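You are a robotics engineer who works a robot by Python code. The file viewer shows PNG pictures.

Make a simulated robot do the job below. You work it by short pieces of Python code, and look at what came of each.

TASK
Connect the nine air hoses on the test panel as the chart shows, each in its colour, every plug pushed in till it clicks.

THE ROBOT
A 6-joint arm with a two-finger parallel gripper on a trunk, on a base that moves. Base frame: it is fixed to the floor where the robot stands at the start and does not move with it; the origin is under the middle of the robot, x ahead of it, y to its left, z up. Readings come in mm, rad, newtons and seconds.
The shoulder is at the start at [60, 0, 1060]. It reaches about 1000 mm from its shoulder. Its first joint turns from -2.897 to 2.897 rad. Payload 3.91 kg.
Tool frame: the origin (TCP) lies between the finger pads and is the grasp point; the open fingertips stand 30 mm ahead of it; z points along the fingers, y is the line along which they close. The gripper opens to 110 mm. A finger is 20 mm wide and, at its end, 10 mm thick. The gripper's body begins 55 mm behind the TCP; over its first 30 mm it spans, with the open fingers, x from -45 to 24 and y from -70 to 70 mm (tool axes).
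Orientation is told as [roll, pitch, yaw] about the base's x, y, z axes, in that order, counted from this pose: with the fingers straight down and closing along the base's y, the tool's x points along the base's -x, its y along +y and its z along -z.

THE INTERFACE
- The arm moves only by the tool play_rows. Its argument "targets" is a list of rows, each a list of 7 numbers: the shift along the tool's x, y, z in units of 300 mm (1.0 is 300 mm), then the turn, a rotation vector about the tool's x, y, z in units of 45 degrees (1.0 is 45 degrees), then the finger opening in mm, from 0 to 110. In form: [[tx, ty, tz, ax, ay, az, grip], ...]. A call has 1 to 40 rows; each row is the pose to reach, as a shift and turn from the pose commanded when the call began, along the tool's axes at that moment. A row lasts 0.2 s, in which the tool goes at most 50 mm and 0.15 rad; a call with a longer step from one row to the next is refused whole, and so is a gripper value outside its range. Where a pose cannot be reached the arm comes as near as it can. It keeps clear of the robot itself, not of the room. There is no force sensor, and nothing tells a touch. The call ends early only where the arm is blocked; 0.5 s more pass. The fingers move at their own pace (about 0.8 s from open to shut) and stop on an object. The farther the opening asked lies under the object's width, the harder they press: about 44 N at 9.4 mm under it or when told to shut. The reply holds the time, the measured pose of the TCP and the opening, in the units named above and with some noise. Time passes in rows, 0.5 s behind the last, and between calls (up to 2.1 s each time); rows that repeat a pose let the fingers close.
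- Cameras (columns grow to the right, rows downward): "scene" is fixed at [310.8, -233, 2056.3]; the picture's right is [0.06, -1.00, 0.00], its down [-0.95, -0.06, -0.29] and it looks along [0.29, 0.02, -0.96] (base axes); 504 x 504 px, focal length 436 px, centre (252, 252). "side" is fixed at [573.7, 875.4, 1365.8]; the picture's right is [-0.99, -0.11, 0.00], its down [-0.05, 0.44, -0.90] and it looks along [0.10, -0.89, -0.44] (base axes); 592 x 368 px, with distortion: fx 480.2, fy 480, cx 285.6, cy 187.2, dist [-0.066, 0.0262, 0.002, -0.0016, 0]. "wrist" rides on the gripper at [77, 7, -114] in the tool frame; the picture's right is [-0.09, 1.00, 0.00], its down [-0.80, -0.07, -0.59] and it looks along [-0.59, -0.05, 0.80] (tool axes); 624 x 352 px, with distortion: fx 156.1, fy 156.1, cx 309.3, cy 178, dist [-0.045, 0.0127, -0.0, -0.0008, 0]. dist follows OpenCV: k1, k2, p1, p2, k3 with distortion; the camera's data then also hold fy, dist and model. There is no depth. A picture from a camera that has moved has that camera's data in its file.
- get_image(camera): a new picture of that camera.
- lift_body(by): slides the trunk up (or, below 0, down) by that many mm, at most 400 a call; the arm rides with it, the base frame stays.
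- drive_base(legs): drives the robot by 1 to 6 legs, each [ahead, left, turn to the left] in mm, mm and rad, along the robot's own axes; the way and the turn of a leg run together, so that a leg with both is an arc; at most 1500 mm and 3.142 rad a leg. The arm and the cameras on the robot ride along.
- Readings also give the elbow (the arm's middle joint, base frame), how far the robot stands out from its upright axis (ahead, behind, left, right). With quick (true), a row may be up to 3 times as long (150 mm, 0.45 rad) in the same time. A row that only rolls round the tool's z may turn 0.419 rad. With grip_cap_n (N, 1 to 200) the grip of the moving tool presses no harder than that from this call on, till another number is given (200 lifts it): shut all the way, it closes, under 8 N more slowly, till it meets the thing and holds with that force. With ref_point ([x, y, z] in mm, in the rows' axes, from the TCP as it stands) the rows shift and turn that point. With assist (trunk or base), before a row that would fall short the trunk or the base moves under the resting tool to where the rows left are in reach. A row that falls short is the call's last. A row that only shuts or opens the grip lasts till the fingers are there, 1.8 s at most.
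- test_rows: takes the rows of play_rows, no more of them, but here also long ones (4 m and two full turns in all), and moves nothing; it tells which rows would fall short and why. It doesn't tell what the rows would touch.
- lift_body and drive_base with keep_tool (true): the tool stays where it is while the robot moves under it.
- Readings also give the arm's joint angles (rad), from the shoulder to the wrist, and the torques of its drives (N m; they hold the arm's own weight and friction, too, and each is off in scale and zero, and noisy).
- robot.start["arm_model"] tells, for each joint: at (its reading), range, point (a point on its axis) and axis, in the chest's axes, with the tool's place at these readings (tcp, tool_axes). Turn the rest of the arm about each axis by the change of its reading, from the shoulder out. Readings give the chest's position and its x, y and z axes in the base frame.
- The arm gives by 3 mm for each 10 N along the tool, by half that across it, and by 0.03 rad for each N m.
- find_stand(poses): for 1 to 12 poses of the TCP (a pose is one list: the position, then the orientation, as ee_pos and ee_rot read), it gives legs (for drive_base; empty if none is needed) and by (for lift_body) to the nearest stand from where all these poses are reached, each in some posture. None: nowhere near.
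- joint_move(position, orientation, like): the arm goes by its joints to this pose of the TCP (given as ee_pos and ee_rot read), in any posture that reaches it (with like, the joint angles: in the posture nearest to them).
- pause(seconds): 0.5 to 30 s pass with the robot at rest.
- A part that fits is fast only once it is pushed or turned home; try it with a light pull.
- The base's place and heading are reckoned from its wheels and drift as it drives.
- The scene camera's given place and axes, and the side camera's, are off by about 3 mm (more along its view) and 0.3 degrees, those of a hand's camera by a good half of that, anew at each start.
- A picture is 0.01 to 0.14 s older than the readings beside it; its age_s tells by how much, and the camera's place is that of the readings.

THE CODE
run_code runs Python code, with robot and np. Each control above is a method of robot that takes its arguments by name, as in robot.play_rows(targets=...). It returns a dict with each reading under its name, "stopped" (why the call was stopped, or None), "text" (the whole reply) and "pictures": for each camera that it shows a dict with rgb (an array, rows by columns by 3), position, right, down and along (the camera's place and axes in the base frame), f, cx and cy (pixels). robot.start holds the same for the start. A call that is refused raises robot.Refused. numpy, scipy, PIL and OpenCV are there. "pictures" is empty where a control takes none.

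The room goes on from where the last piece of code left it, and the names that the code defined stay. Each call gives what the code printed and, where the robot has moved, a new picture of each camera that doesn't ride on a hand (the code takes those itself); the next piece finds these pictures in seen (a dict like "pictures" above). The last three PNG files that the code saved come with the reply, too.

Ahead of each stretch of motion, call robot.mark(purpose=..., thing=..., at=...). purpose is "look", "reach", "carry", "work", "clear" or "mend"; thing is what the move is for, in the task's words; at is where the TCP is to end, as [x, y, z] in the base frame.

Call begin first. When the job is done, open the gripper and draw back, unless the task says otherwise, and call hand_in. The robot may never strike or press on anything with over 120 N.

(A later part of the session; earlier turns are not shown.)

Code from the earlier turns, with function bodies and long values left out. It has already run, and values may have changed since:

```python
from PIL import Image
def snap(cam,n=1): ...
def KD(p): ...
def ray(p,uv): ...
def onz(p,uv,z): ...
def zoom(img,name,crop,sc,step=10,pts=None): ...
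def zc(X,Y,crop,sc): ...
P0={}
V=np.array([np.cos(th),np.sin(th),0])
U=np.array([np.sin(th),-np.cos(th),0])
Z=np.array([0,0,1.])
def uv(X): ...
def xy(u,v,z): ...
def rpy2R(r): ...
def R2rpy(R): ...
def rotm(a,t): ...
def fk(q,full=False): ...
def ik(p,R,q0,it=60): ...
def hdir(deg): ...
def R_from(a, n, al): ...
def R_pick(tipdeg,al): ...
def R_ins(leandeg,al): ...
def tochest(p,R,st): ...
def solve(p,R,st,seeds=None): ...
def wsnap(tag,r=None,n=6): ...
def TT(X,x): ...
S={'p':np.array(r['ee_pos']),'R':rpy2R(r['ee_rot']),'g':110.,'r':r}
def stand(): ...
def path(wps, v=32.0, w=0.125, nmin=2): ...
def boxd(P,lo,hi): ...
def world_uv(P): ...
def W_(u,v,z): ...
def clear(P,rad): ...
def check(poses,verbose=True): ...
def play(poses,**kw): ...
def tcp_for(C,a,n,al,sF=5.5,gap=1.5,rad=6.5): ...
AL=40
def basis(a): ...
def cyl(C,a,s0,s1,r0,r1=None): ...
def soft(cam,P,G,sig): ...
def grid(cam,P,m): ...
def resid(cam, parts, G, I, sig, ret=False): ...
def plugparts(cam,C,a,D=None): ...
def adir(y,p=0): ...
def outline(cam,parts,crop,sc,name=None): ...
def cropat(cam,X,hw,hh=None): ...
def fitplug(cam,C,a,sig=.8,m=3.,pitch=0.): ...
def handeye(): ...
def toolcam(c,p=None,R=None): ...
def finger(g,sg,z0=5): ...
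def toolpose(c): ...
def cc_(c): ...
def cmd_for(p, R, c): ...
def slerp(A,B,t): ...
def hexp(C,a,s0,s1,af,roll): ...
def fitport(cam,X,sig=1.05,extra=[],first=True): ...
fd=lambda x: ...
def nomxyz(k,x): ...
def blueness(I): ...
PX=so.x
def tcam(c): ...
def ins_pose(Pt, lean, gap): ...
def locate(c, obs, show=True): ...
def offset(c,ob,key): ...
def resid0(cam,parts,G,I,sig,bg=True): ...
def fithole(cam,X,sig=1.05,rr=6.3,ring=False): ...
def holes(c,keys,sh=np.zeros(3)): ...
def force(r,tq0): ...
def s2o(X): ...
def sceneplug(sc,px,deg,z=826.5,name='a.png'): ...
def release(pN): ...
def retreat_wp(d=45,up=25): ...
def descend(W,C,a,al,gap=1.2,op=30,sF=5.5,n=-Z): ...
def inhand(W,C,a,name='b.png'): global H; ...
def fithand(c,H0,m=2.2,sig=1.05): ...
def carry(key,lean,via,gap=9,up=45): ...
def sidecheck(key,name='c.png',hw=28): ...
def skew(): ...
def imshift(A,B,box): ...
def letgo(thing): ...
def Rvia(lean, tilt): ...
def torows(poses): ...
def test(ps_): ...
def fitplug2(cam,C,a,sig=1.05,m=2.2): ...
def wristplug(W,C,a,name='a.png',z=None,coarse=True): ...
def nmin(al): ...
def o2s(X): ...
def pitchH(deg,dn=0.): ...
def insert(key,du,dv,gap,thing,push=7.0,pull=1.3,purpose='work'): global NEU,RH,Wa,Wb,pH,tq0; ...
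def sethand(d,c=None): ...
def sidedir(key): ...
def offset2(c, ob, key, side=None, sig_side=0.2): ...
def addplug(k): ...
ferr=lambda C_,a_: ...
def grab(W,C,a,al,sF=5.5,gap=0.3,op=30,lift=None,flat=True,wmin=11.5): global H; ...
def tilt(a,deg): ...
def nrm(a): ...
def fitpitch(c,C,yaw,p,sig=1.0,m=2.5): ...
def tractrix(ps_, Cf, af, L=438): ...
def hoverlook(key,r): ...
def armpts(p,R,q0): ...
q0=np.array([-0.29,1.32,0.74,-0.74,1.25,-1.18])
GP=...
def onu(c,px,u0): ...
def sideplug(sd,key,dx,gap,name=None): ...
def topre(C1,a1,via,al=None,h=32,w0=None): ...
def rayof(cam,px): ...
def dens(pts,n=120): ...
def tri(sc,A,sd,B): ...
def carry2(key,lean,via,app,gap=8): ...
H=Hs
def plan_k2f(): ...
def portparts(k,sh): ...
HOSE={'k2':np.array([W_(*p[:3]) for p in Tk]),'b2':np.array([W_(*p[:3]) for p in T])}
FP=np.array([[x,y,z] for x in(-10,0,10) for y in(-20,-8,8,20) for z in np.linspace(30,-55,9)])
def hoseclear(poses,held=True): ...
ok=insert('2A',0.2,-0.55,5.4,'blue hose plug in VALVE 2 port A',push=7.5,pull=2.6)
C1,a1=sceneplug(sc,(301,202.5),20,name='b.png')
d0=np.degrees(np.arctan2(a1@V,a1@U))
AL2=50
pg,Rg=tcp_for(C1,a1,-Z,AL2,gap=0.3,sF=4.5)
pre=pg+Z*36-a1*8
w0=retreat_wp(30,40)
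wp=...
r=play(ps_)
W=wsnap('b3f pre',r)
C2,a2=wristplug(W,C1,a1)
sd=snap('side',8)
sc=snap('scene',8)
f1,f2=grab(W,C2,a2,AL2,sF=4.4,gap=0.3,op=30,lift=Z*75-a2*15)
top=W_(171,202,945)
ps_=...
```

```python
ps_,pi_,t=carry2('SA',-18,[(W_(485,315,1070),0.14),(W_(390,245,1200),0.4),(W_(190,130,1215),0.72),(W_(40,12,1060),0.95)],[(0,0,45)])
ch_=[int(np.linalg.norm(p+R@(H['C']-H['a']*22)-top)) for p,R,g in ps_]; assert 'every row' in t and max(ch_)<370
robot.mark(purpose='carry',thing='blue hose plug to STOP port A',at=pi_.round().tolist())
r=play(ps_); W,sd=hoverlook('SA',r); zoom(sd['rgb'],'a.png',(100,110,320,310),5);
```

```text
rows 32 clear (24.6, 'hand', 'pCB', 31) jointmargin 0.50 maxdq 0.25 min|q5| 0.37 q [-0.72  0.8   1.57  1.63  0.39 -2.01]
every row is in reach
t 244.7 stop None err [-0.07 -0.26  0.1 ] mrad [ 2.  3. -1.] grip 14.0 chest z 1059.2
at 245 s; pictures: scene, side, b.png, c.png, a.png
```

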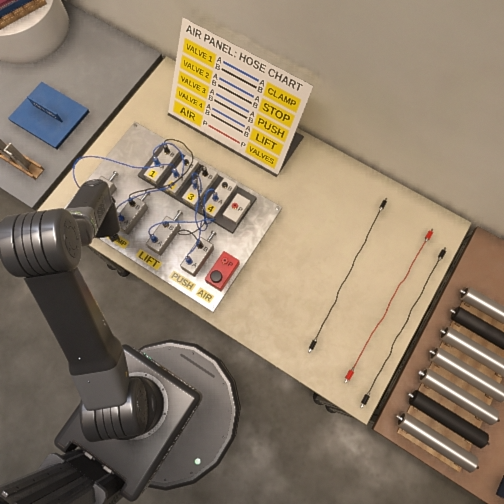

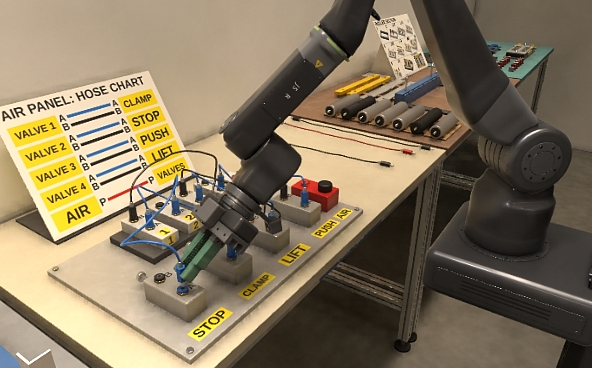

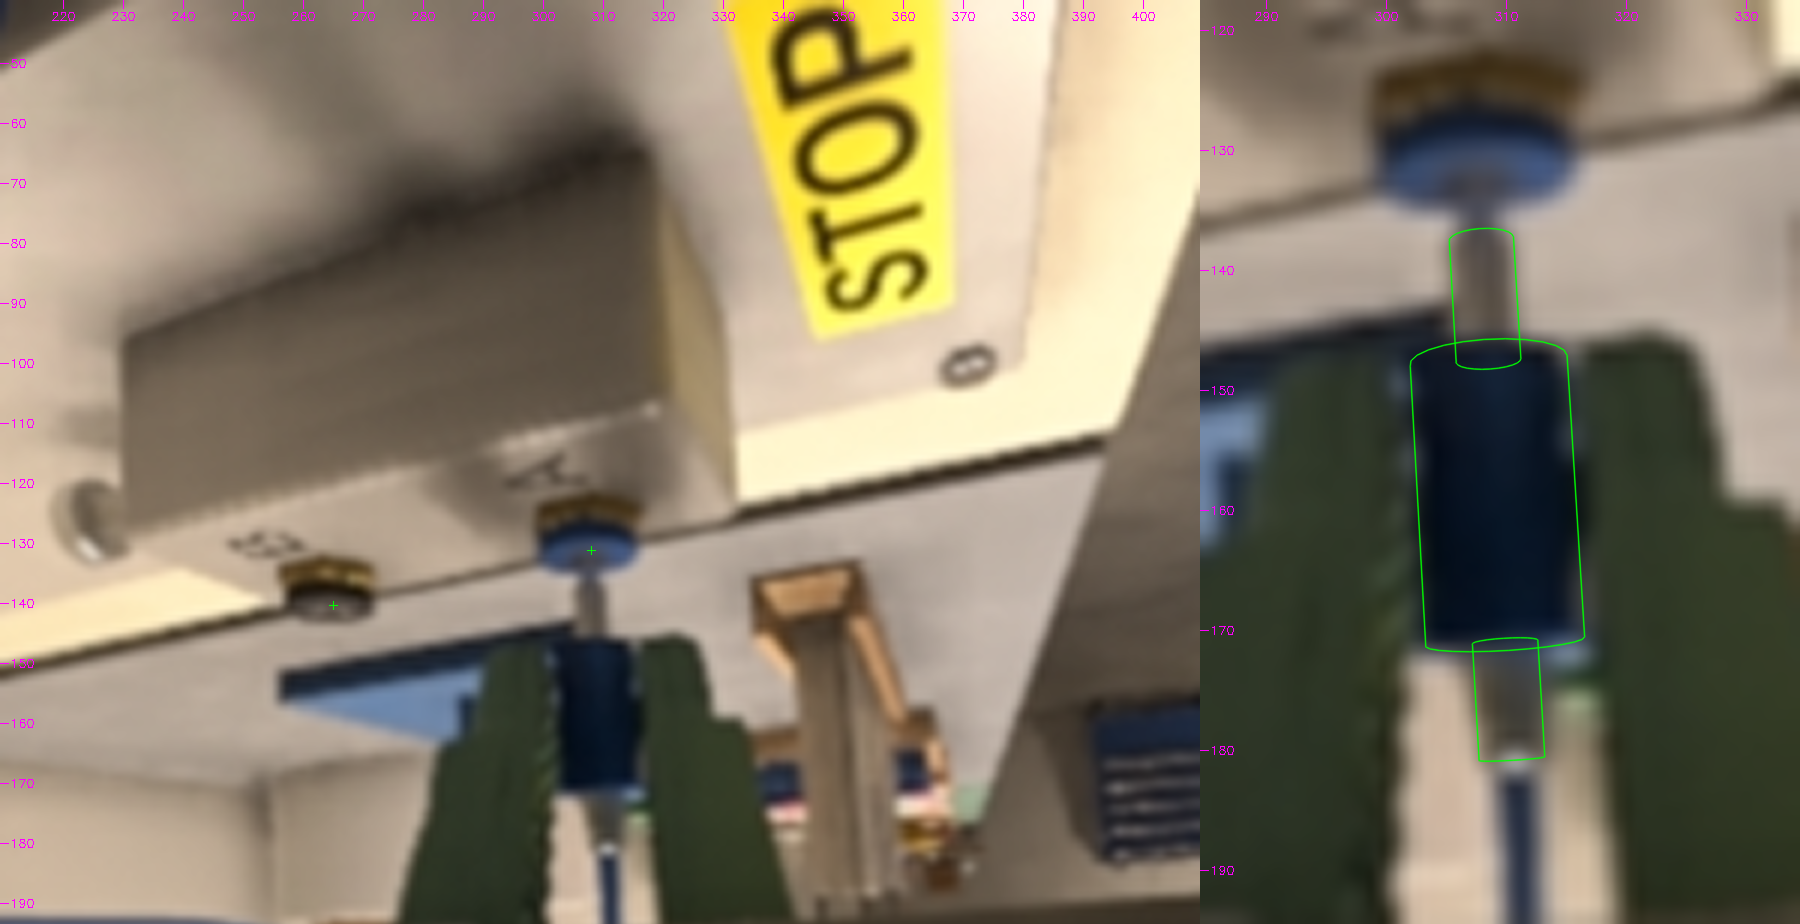

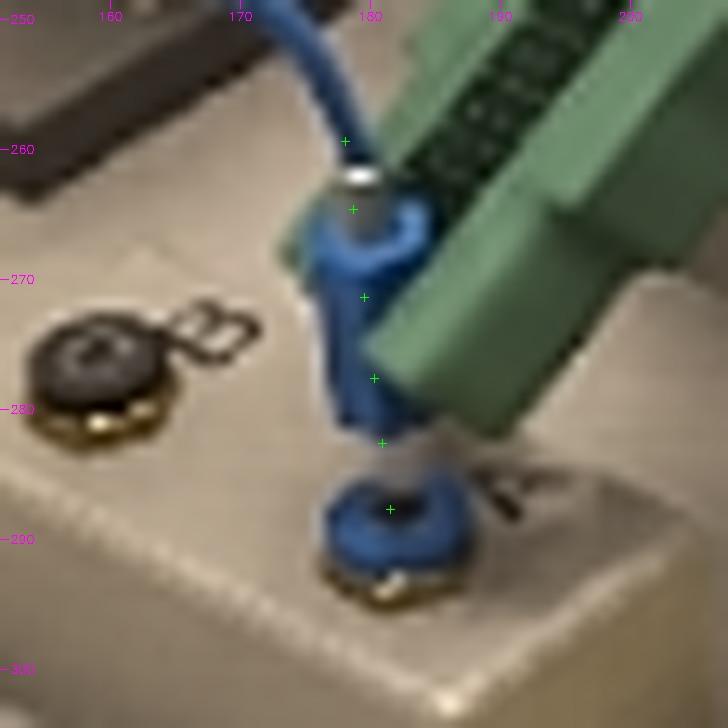

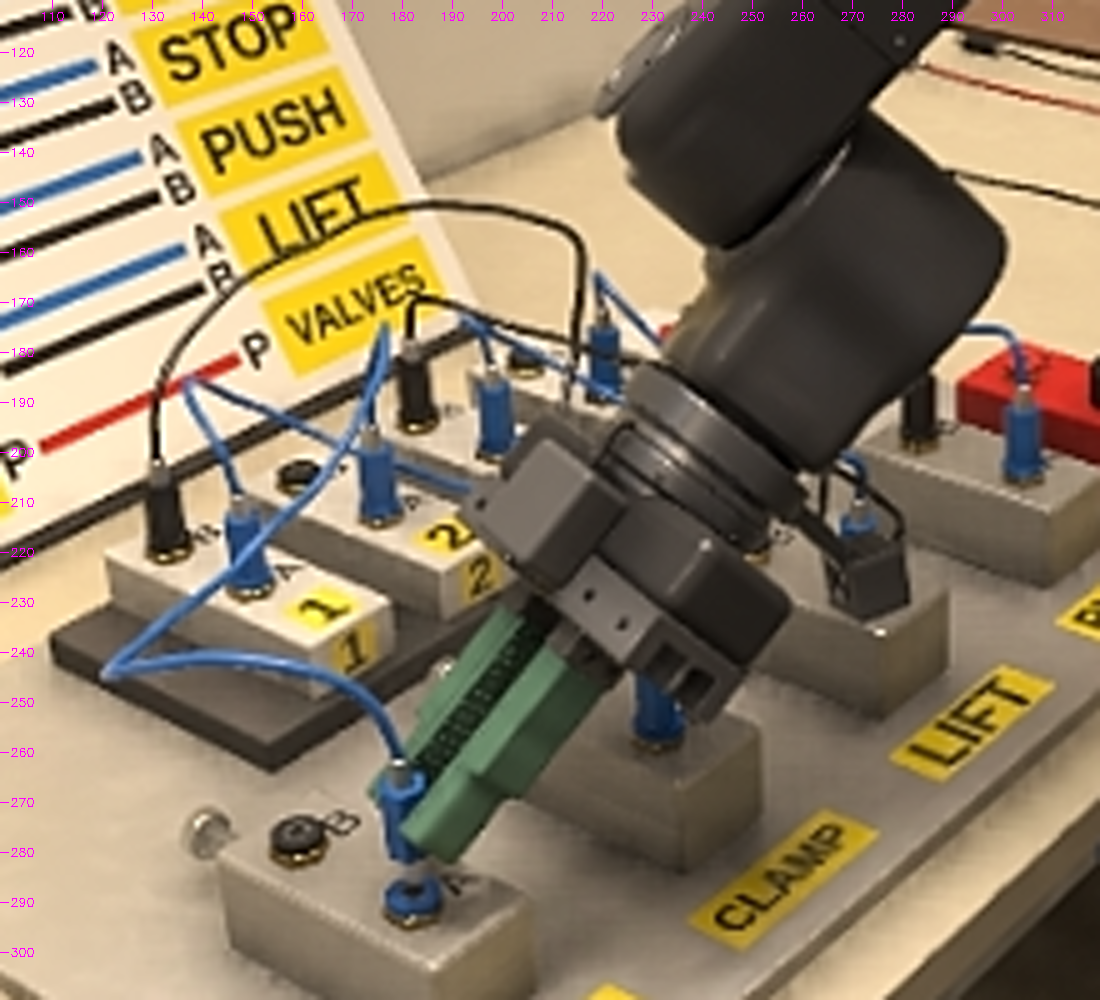

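```python
ob={'SA':((307.7,132.3),.3),'SB':((264.5,140.7),.4)}
d=offset2(W,ob,'SA'); d=offset2(W,ob,'SA',side=-0.3,sig_side=.25)
sd=snap('side',16); X=P0['SA']
Image.fromarray(np.hstack([zoom(sd['rgb'],None,cropat(sd,X+Z*22,11,20),22),sideplug(sd,'SA',0.6,6),sideplug(sd,'SA',1.0,6)])).save('a.png')
```

```text
x [-0.09 -0.7   1.22 -0.25 -1.37  0.7   0.  ] res [ 0.  -0.5  0.   0.9] 0.0
port - tip: u 0.14 v -0.16 z -5.63  side px 0.14
x [ 0.22 -0.46  1.09 -0.23 -1.36  0.84 -0.27] res [-0.1 -0.5  0.2  0.9] 0.1
port - tip: u -0.45 v 0.11 z -5.85  side px -0.26
at 245 s; pictures: a.png
```

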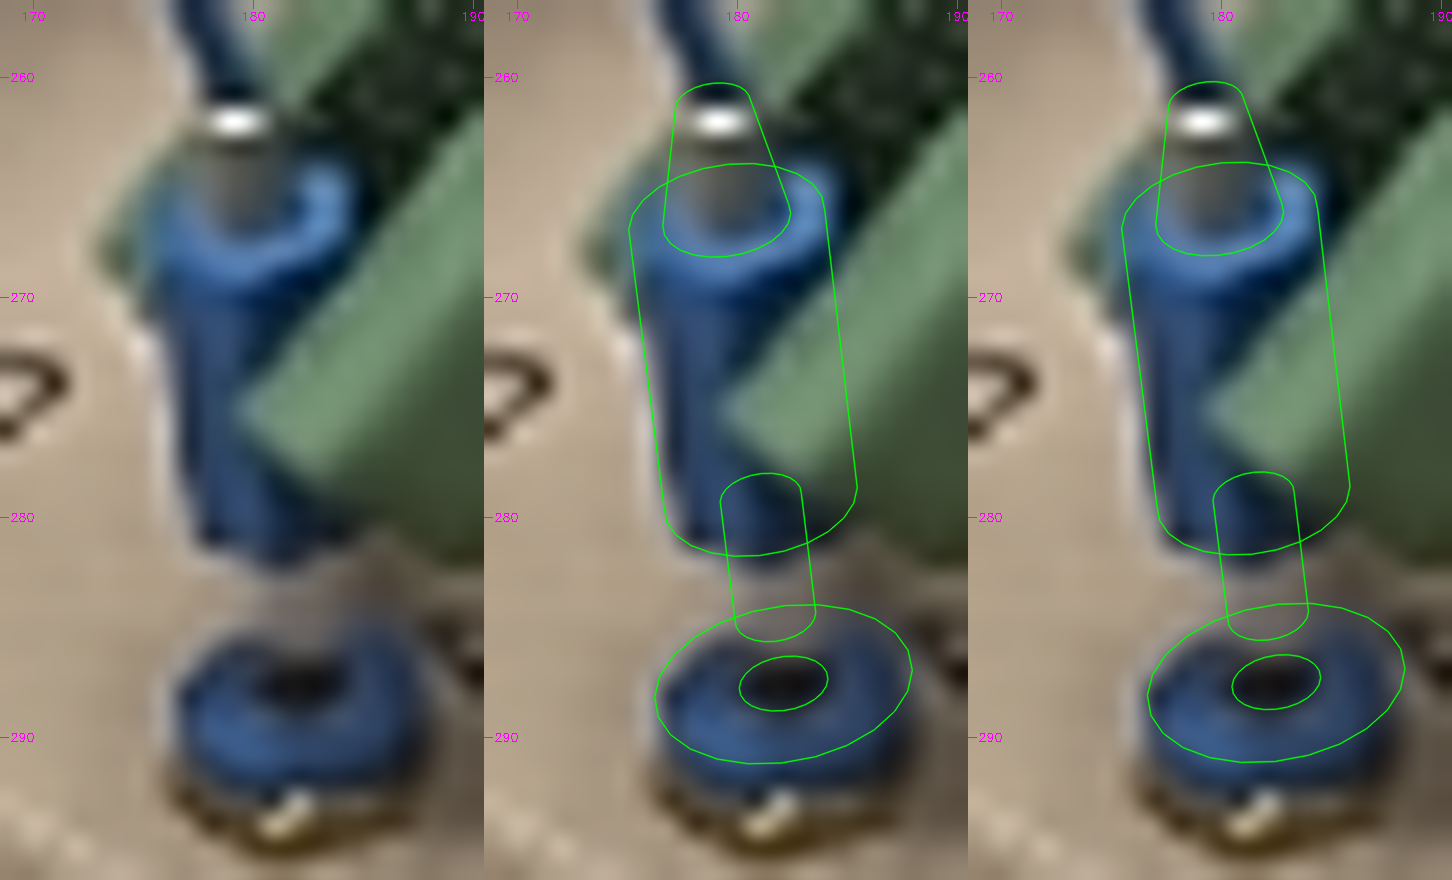

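```python
ok=insert('SA',-0.4,0.1,5.2,'blue hose plug in STOP port A',push=7.2,pull=2.6); print(ok)
sc=snap('scene',8); C1,a1=sceneplug(sc,(312.5,345.5),-85,name='b.png'); Cfar,afar=sceneplug(sc,(383,203.5),92,name=None)
```

```text
t 245.6 stop None err [ 0.25 -0.86  1.5 ] mrad [ 3. -0. -1.] grip 14.0 chest z 1059.3
entering 5.9 N give 1.4
t 246.5 stop None err [ 1.05 -1.86  6.4 ] mrad [ 13. -10.  -0.] grip 14.0 chest z 1060.3
push 26.1 N give 6.3 [0.6, -14.93, -0.07, 1.49, -1.01, -1.15, -0.04]
t 247.1 stop None err [ 1.45 -1.46 -2.18] mrad [ 2.  2. -2.] grip 14.0 chest z 1059.9
pull -1.0 N give -2.3 [0.35, -31.52, -0.04, -6.03, 0.26, 0.43, -0.09] port shift px (0.0, -0.38, 0.98)
True
scene plug uv [771.35  -7.59 826.5 ] dir -85.8 e 10.1
scene plug uv [742.73 471.69 826.5 ] dir 92.7 e 9.2
at 247 s; pictures: scene, side, a.png, c.png, b.png
```

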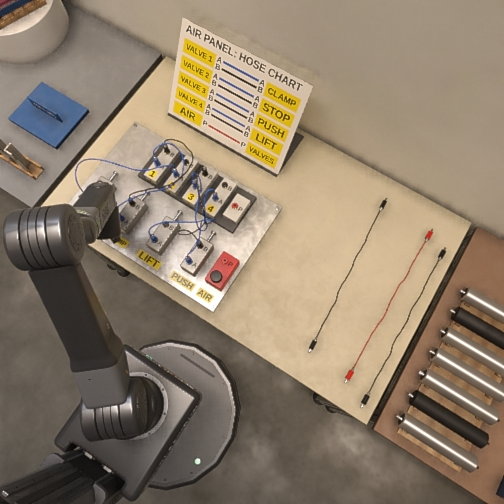

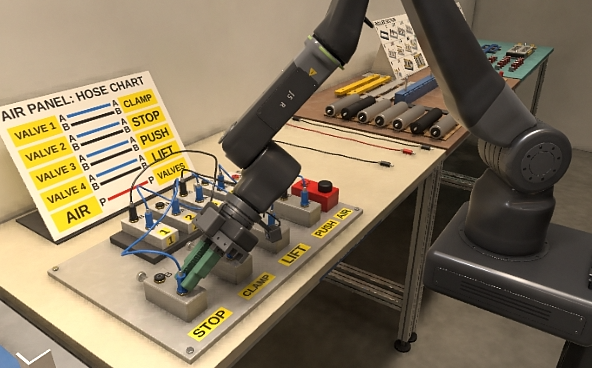

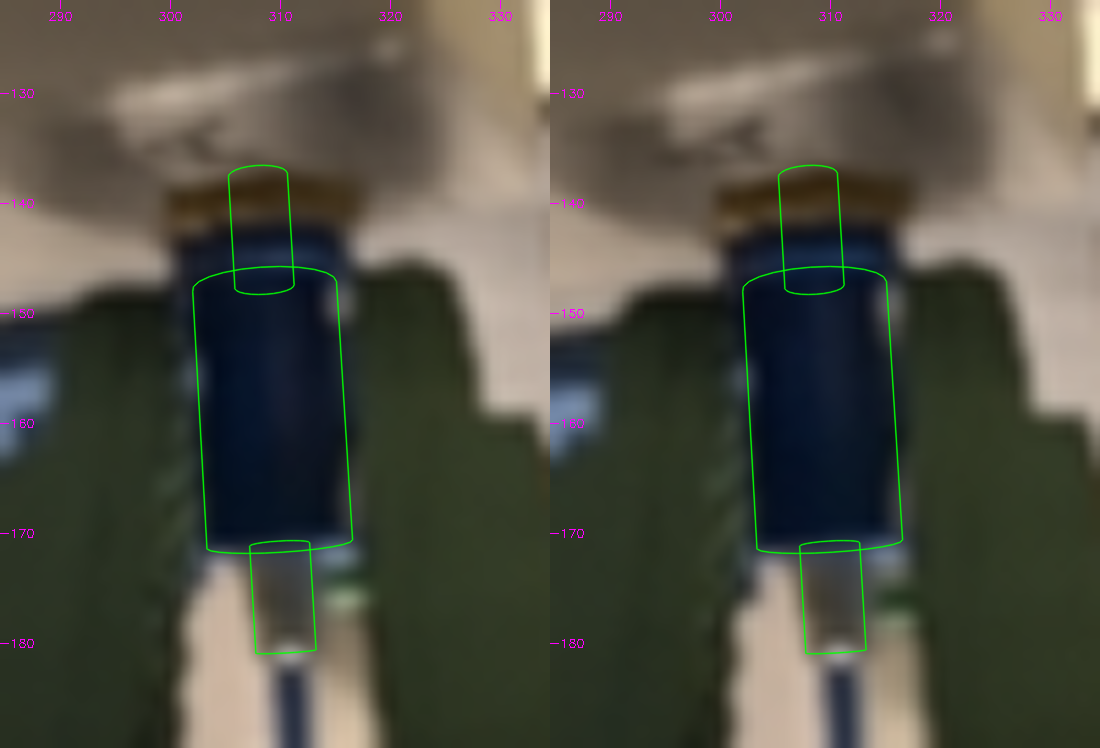

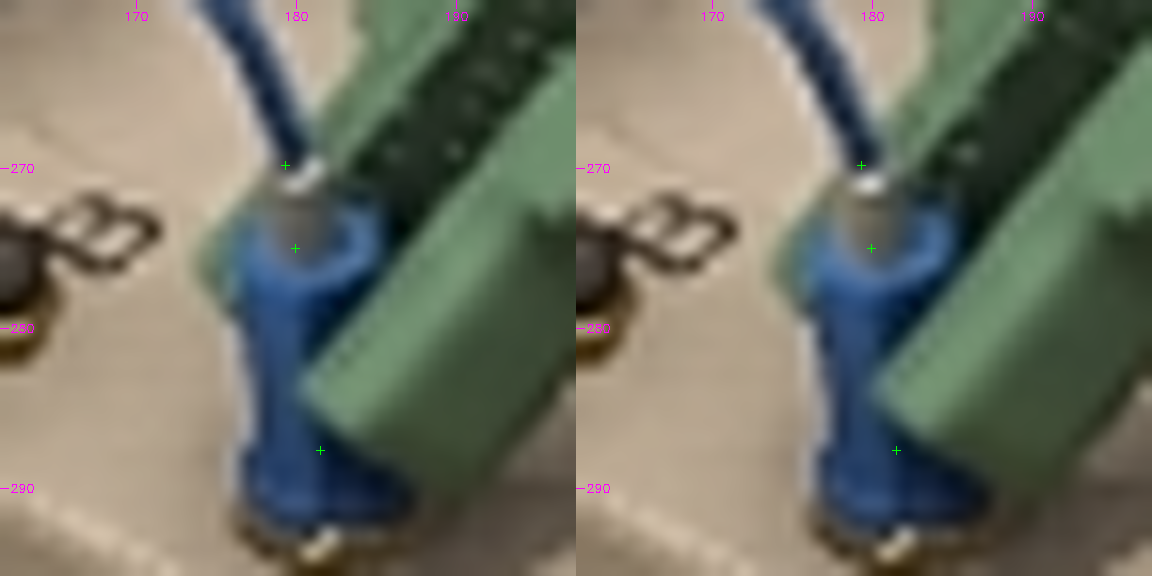

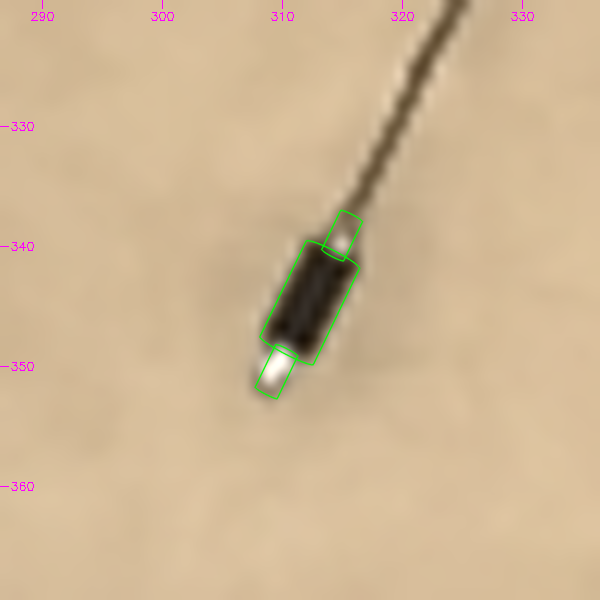

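```python
addplug('SA')
letgo('blue hose plug in STOP port A')
ps_,pg,ok=topre(C1,a1,[(W_(150,-25,1045),0.15),(W_(480,-5,1050),0.62)],w0=retreat_wp(22,45)); hoseclear(ps_,False); assert ok
robot.mark(purpose='reach',thing='near plug of the third black hose',at=pg.round().tolist())
r=play(ps_); W=wsnap('k3n pre',r); C2,a2=wristplug(W,C1,a1)
sd=snap('side',8); zoom(sd['rgb'],'c.png',(100,130,330,310),6); sc=snap('scene',8); zoom(sc['rgb'],'b.png',(60,120,260,280),7);
```

```text
t 247.9 stop None err [-0.95 -1.96  1.32] mrad [ 2.  2. -2.] grip 32.1 chest z 1060.3
rows 30 clear (24.7, 'hand', 'pCB', 0) jointmargin 0.28 maxdq 0.29 min|q5| 0.38 q [ 0.39  1.19  1.09 -0.35  1.67 -0.35]
every row is in reach
('k2', 'hand') (31, 0, [132.0, 57.0, 952.0])
('k2', 'arm') (66, 0, [145.0, 61.0, 973.0])
('b2', 'hand') (15, 0, [121.0, 21.0, 950.0])
('b2', 'arm') (42, 0, [120.0, 19.0, 949.0])
t 254.9 stop None err [-1.92 -0.85 -0.84] mrad [-1. -0.  1.] grip 31.0 chest z 1060.3
wrist plug [769.81  -6.55 824.4 ] moved [0.04 3.18 0.  ] dir -86.1 (was -85.6) e 15.1
cam-cmd [-1.15  0.09 -0.07] ee-cmd [-1.92 -0.85 -0.84]
at 255 s; pictures: scene, side, a.png, c.png, b.png
```

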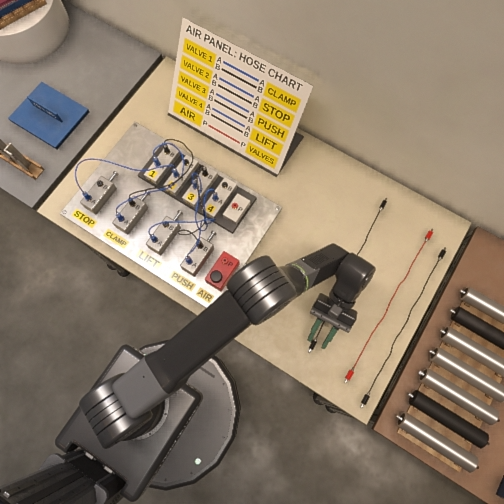

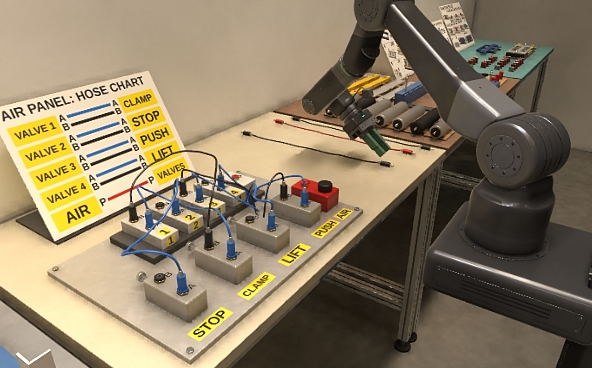

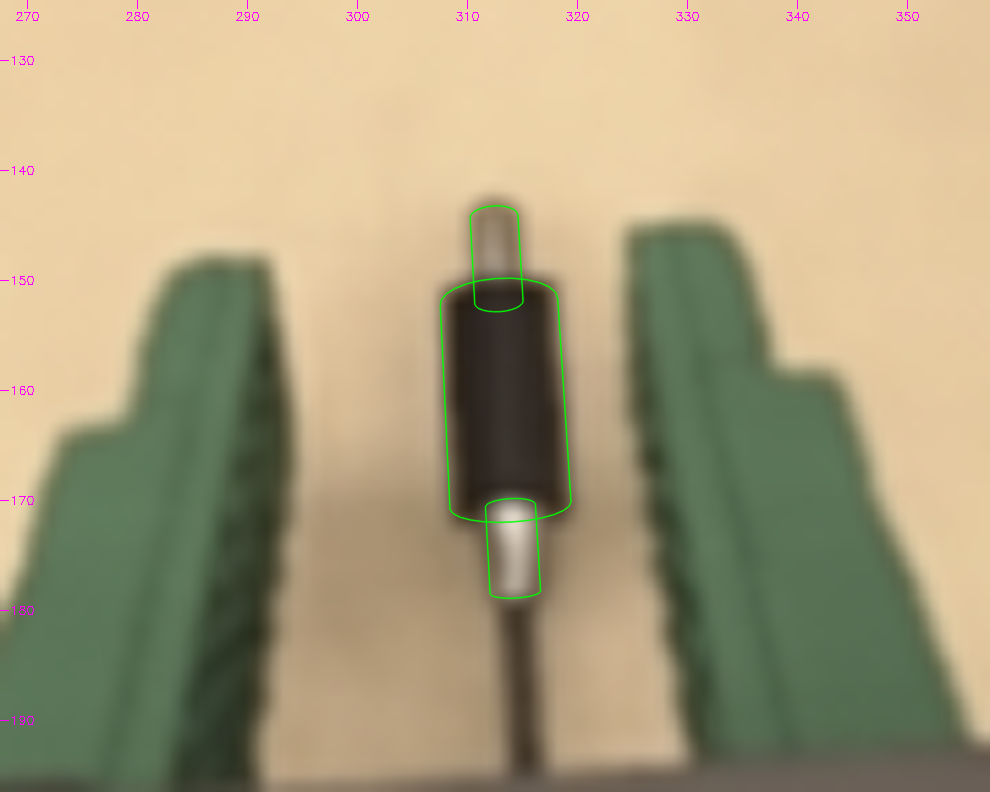

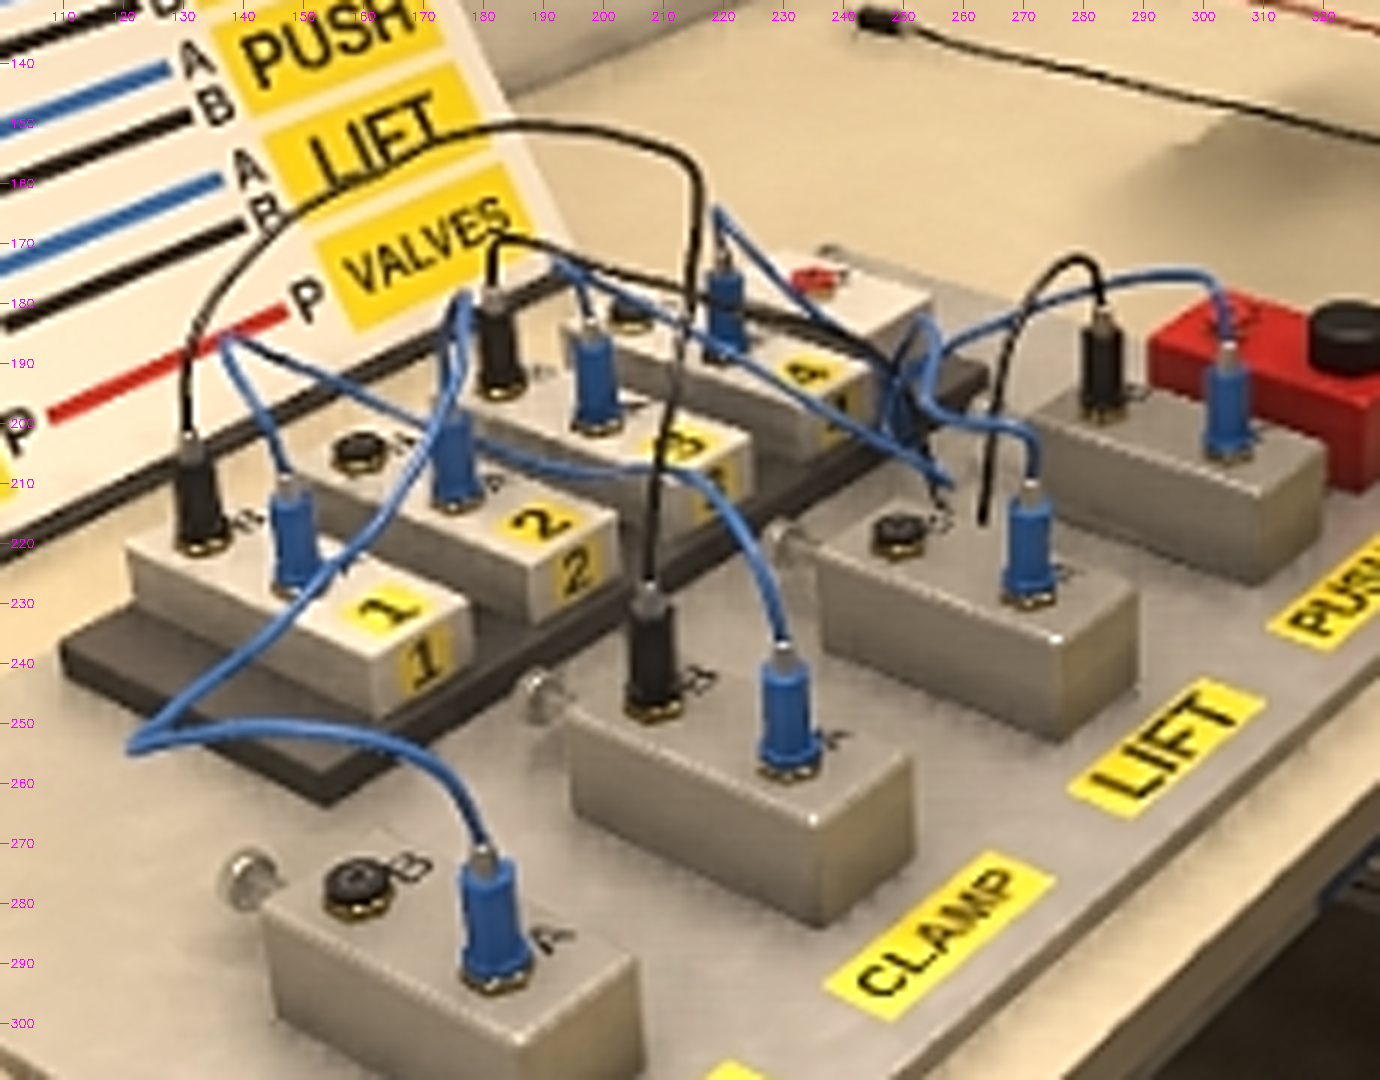

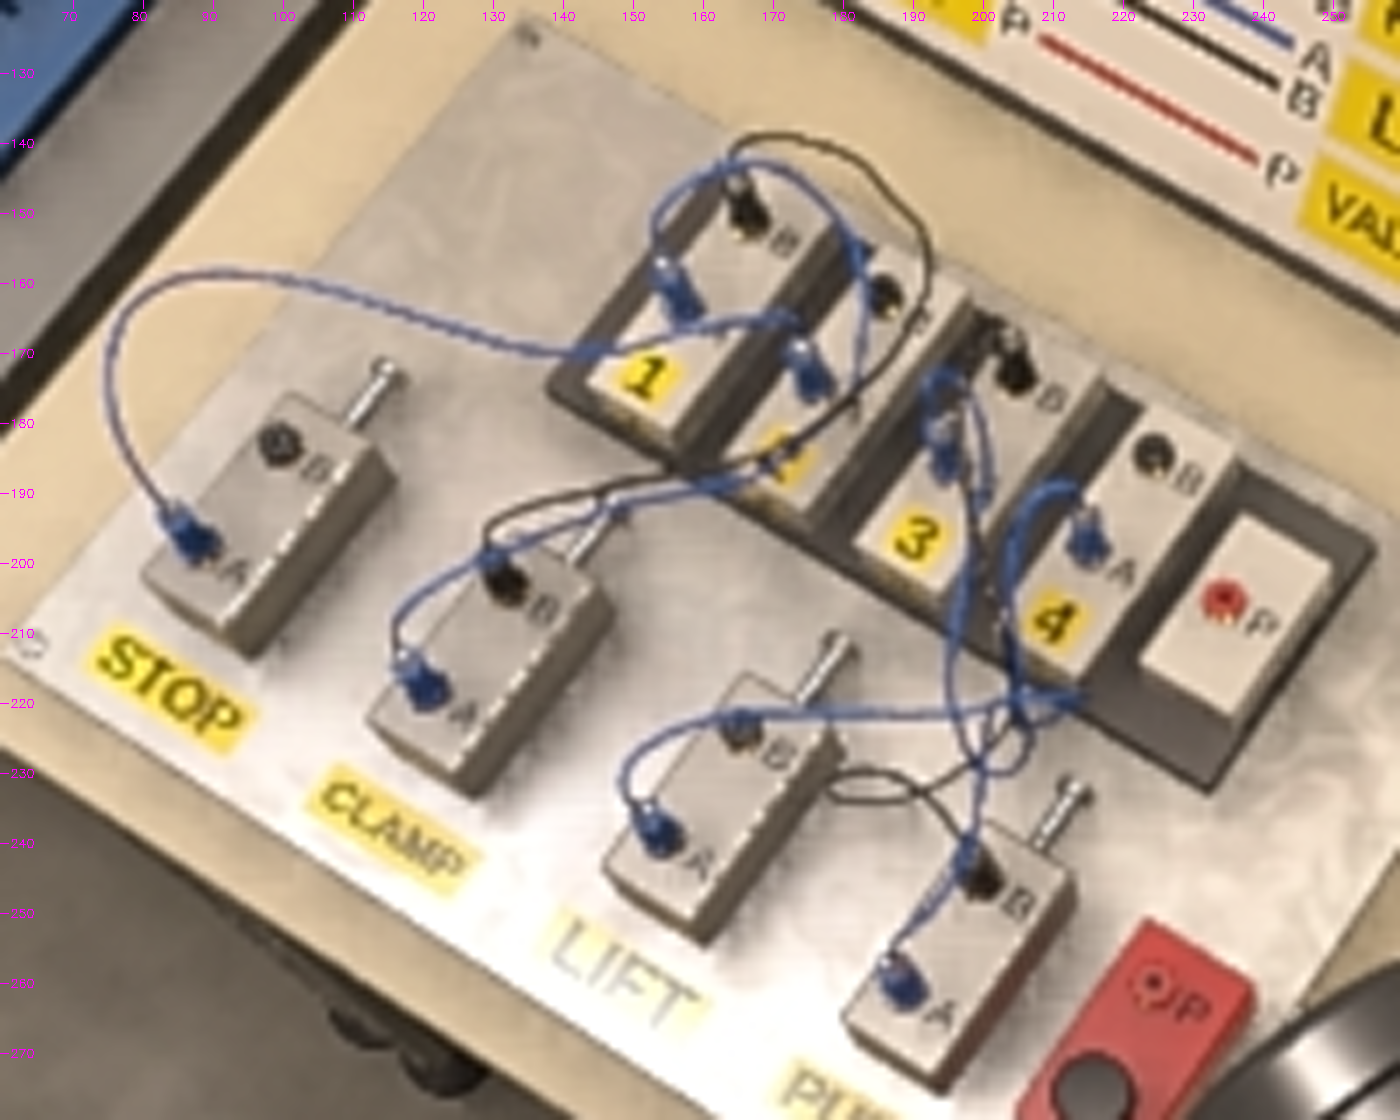

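```python
Tb=tri(sc,[(173.3,168),(172,165),(165,165.3),(155,167.5),(143,170),(130,168),(110,161.5),(92,158.5),(80,162),(75,172),(77,183),(83.5,193)],sd,[(174,194),(174.5,185),(176.7,178.5),(176.5,188),(172,201),(162,217),(146,233),(130,248),(121,254.3),(132,251.5),(148,250.5),(165,254),(175,261),(179.5,270)])
print(Tb[::10].round()); HOSE['b3']=np.array([W_(*p[:3]) for p in Tb])
f1,f2=grab(W,C2,a2,AL,sF=5.5,gap=0.3,op=30,lift=Z*60-V*8)
H0={k:v.copy() for k,v in H.items()}; sethand((f1+f2)/2); print(world_uv(S['p'])); H['C']=H['C']-H['a']*0.6
sc=snap('scene',8); Cfar,afar=sceneplug(sc,(380.5,208),92,name=None)
ps_,pi_,t=carry2('2B',-150,[(W_(660,70,1010),0.25),(W_(460,185,1065),0.6),(W_(250,268,1050),0.93)],[(28,40,85),(21,29,40),(12,14,6)],gap=7)
print(tractrix(ps_,Cfar,afar,L=420).round()[-1]); hoseclear(ps_); print(len(ps_))
p,R=ins_pose(nomxyz('2B',PX),-150,-11); print(clear(GP@R.T+p,0),clear(FP@R.T+p,0))
```

```text
[[171. 201. 920.   1.]
 [169. 188. 956.   2.]
 [150. 163. 964.   0.]
 [126. 142. 958.   1.]
 [110. 145. 935.   2.]
 [ 85. 141. 920.   0.]
 [ 52. 131. 918.   0.]
 [ 25. 129. 910.   1.]
 [ -6. 122. 908.   0.]
 [-33. 109. 916.   0.]
 [-49.  86. 934.   2.]
 [-50.  56. 951.   0.]
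 [-39.  32. 956.   1.]
 [-24.  16. 951.   1.]
 [-11.   4. 935.   0.]]
rows 3 clear (29.5, 'hand', 'table', 2) jointmargin 0.37 maxdq 0.03 min|q5| 1.61 q [ 0.39  1.23  1.12 -0.34  1.61 -0.32]
t 255.9 stop None err [ 0.37 -0.72 -0.96] mrad [-1.  2.  1.] grip 31.0 chest z 1060.3
t 256.7 stop None err [ 0.77 -0.92 -0.86] mrad [1. 2. 2.] grip 14.0 chest z 1060.3
n raw 20.8 min 19.6 s 17.5 [0.25, -38.56, -0.12, -6.22, -0.95, 0.78, -0.02]
t 257.9 stop None err [ 0.07 -1.28  0.74] mrad [1. 2. 2.] grip 14.0 chest z 1060.3
tip fit closed (array([0.04, 1.48]), np.float64(11.28391185384522)) lifted (array([0.04, 1.43]), np.float64(13.404467119460335))
tip y -0.16 rear y -0.16 skew 0.0 deg {'a': array([0.64, 0.  , 0.77]), 'C': array([-3.78, -0.16, 27.85])}
[[768.18   3.95 905.47]]
scene plug uv [744.16 455.88 826.5 ] dir 94.0 e 10.3
rows 27 clear (27.8, 'hand', 'p1A', 26) jointmargin 0.34 maxdq 0.12 min|q5| 1.30 q [-0.72  1.22  0.83 -0.7   1.33  2.03]
every row is in reach
[570. 347.  12.   3.]
('k2', 'hand') (3, 24, [141.0, 267.0, 955.0])
('k2', 'arm') (59, 25, [109.0, 254.0, 945.0])
('b2', 'hand') (0, 26, [142.0, 258.0, 928.0])
('b2', 'arm') (44, 25, [105.0, 228.0, 950.0])
('b3', 'hand') (4, 26, [155.0, 168.0, 966.0])
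('b3', 'arm') (57, 26, [138.0, 150.0, 964.0])
27
(np.float64(9.788899436532688), 'p1A') (np.float64(0.0), 'valves')
at 258 s; pictures: scene, side, a.png
```

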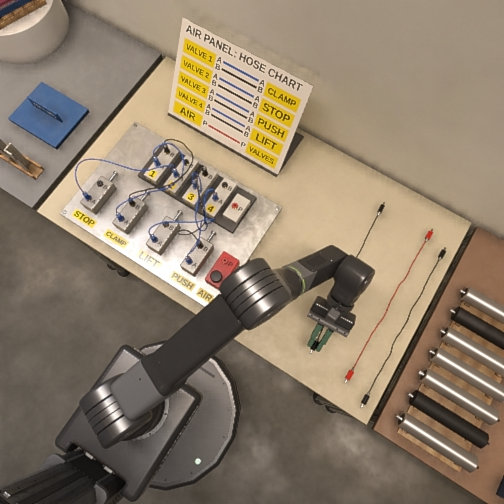

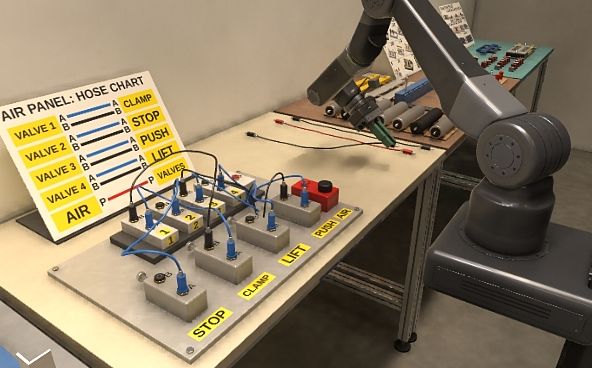

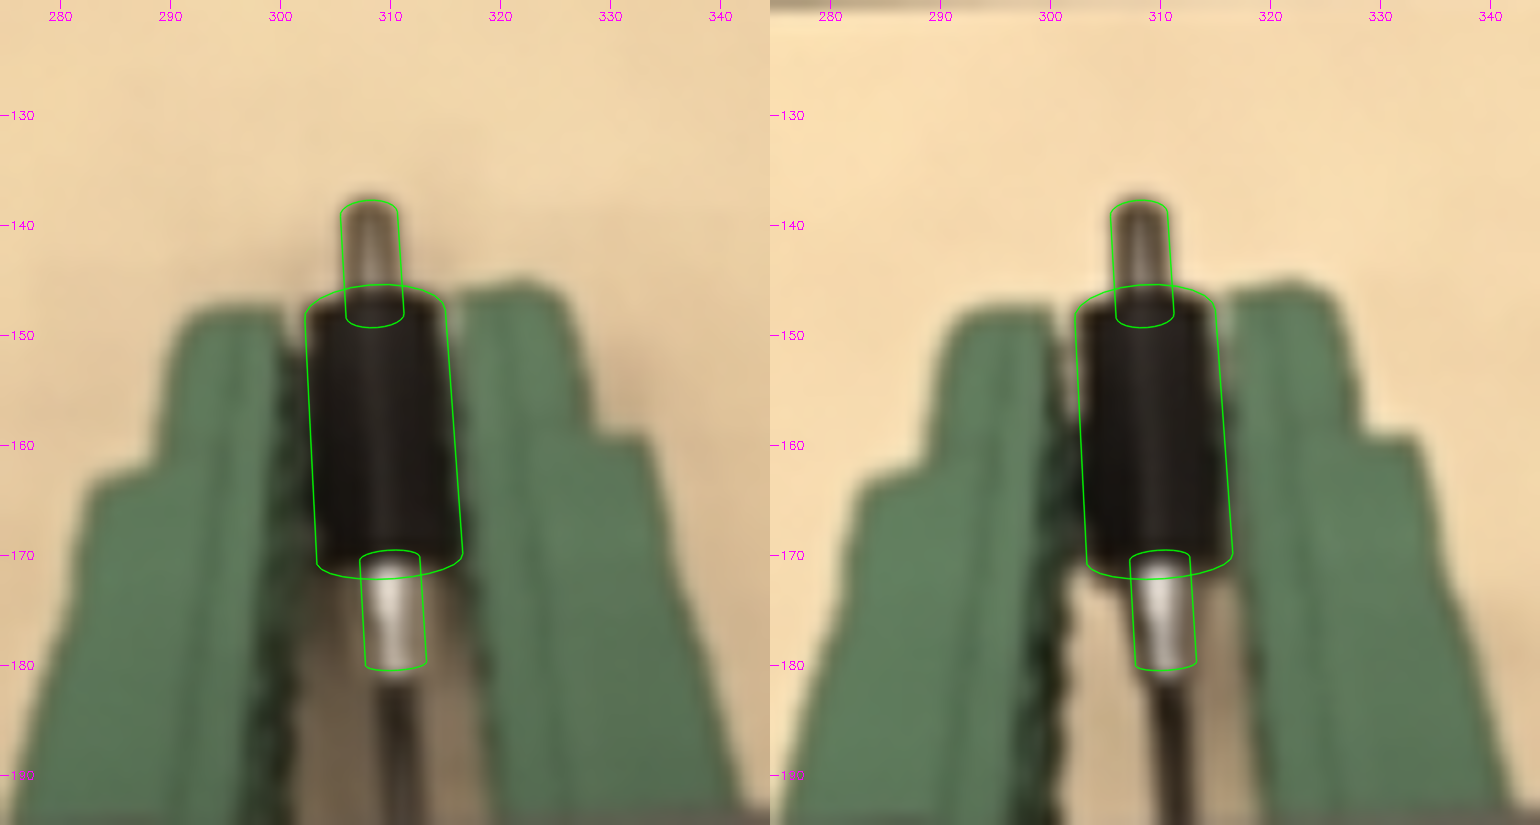

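```python
assert 'every row' in t
robot.mark(purpose='carry',thing='black hose plug to VALVE 2 port B',at=pi_.round().tolist())
r=play(ps_); W,sd=hoverlook('2B',r); sc=snap('scene',8); zoom(sc['rgb'],'a.png',(130,110,330,250),7);
```

```text
t 264.4 stop None err [ 0.03  0.11 -1.89] mrad [2. 2. 3.] grip 13.9 chest z 1059.1
at 264 s; pictures: scene, side, b.png, c.png, a.png
```

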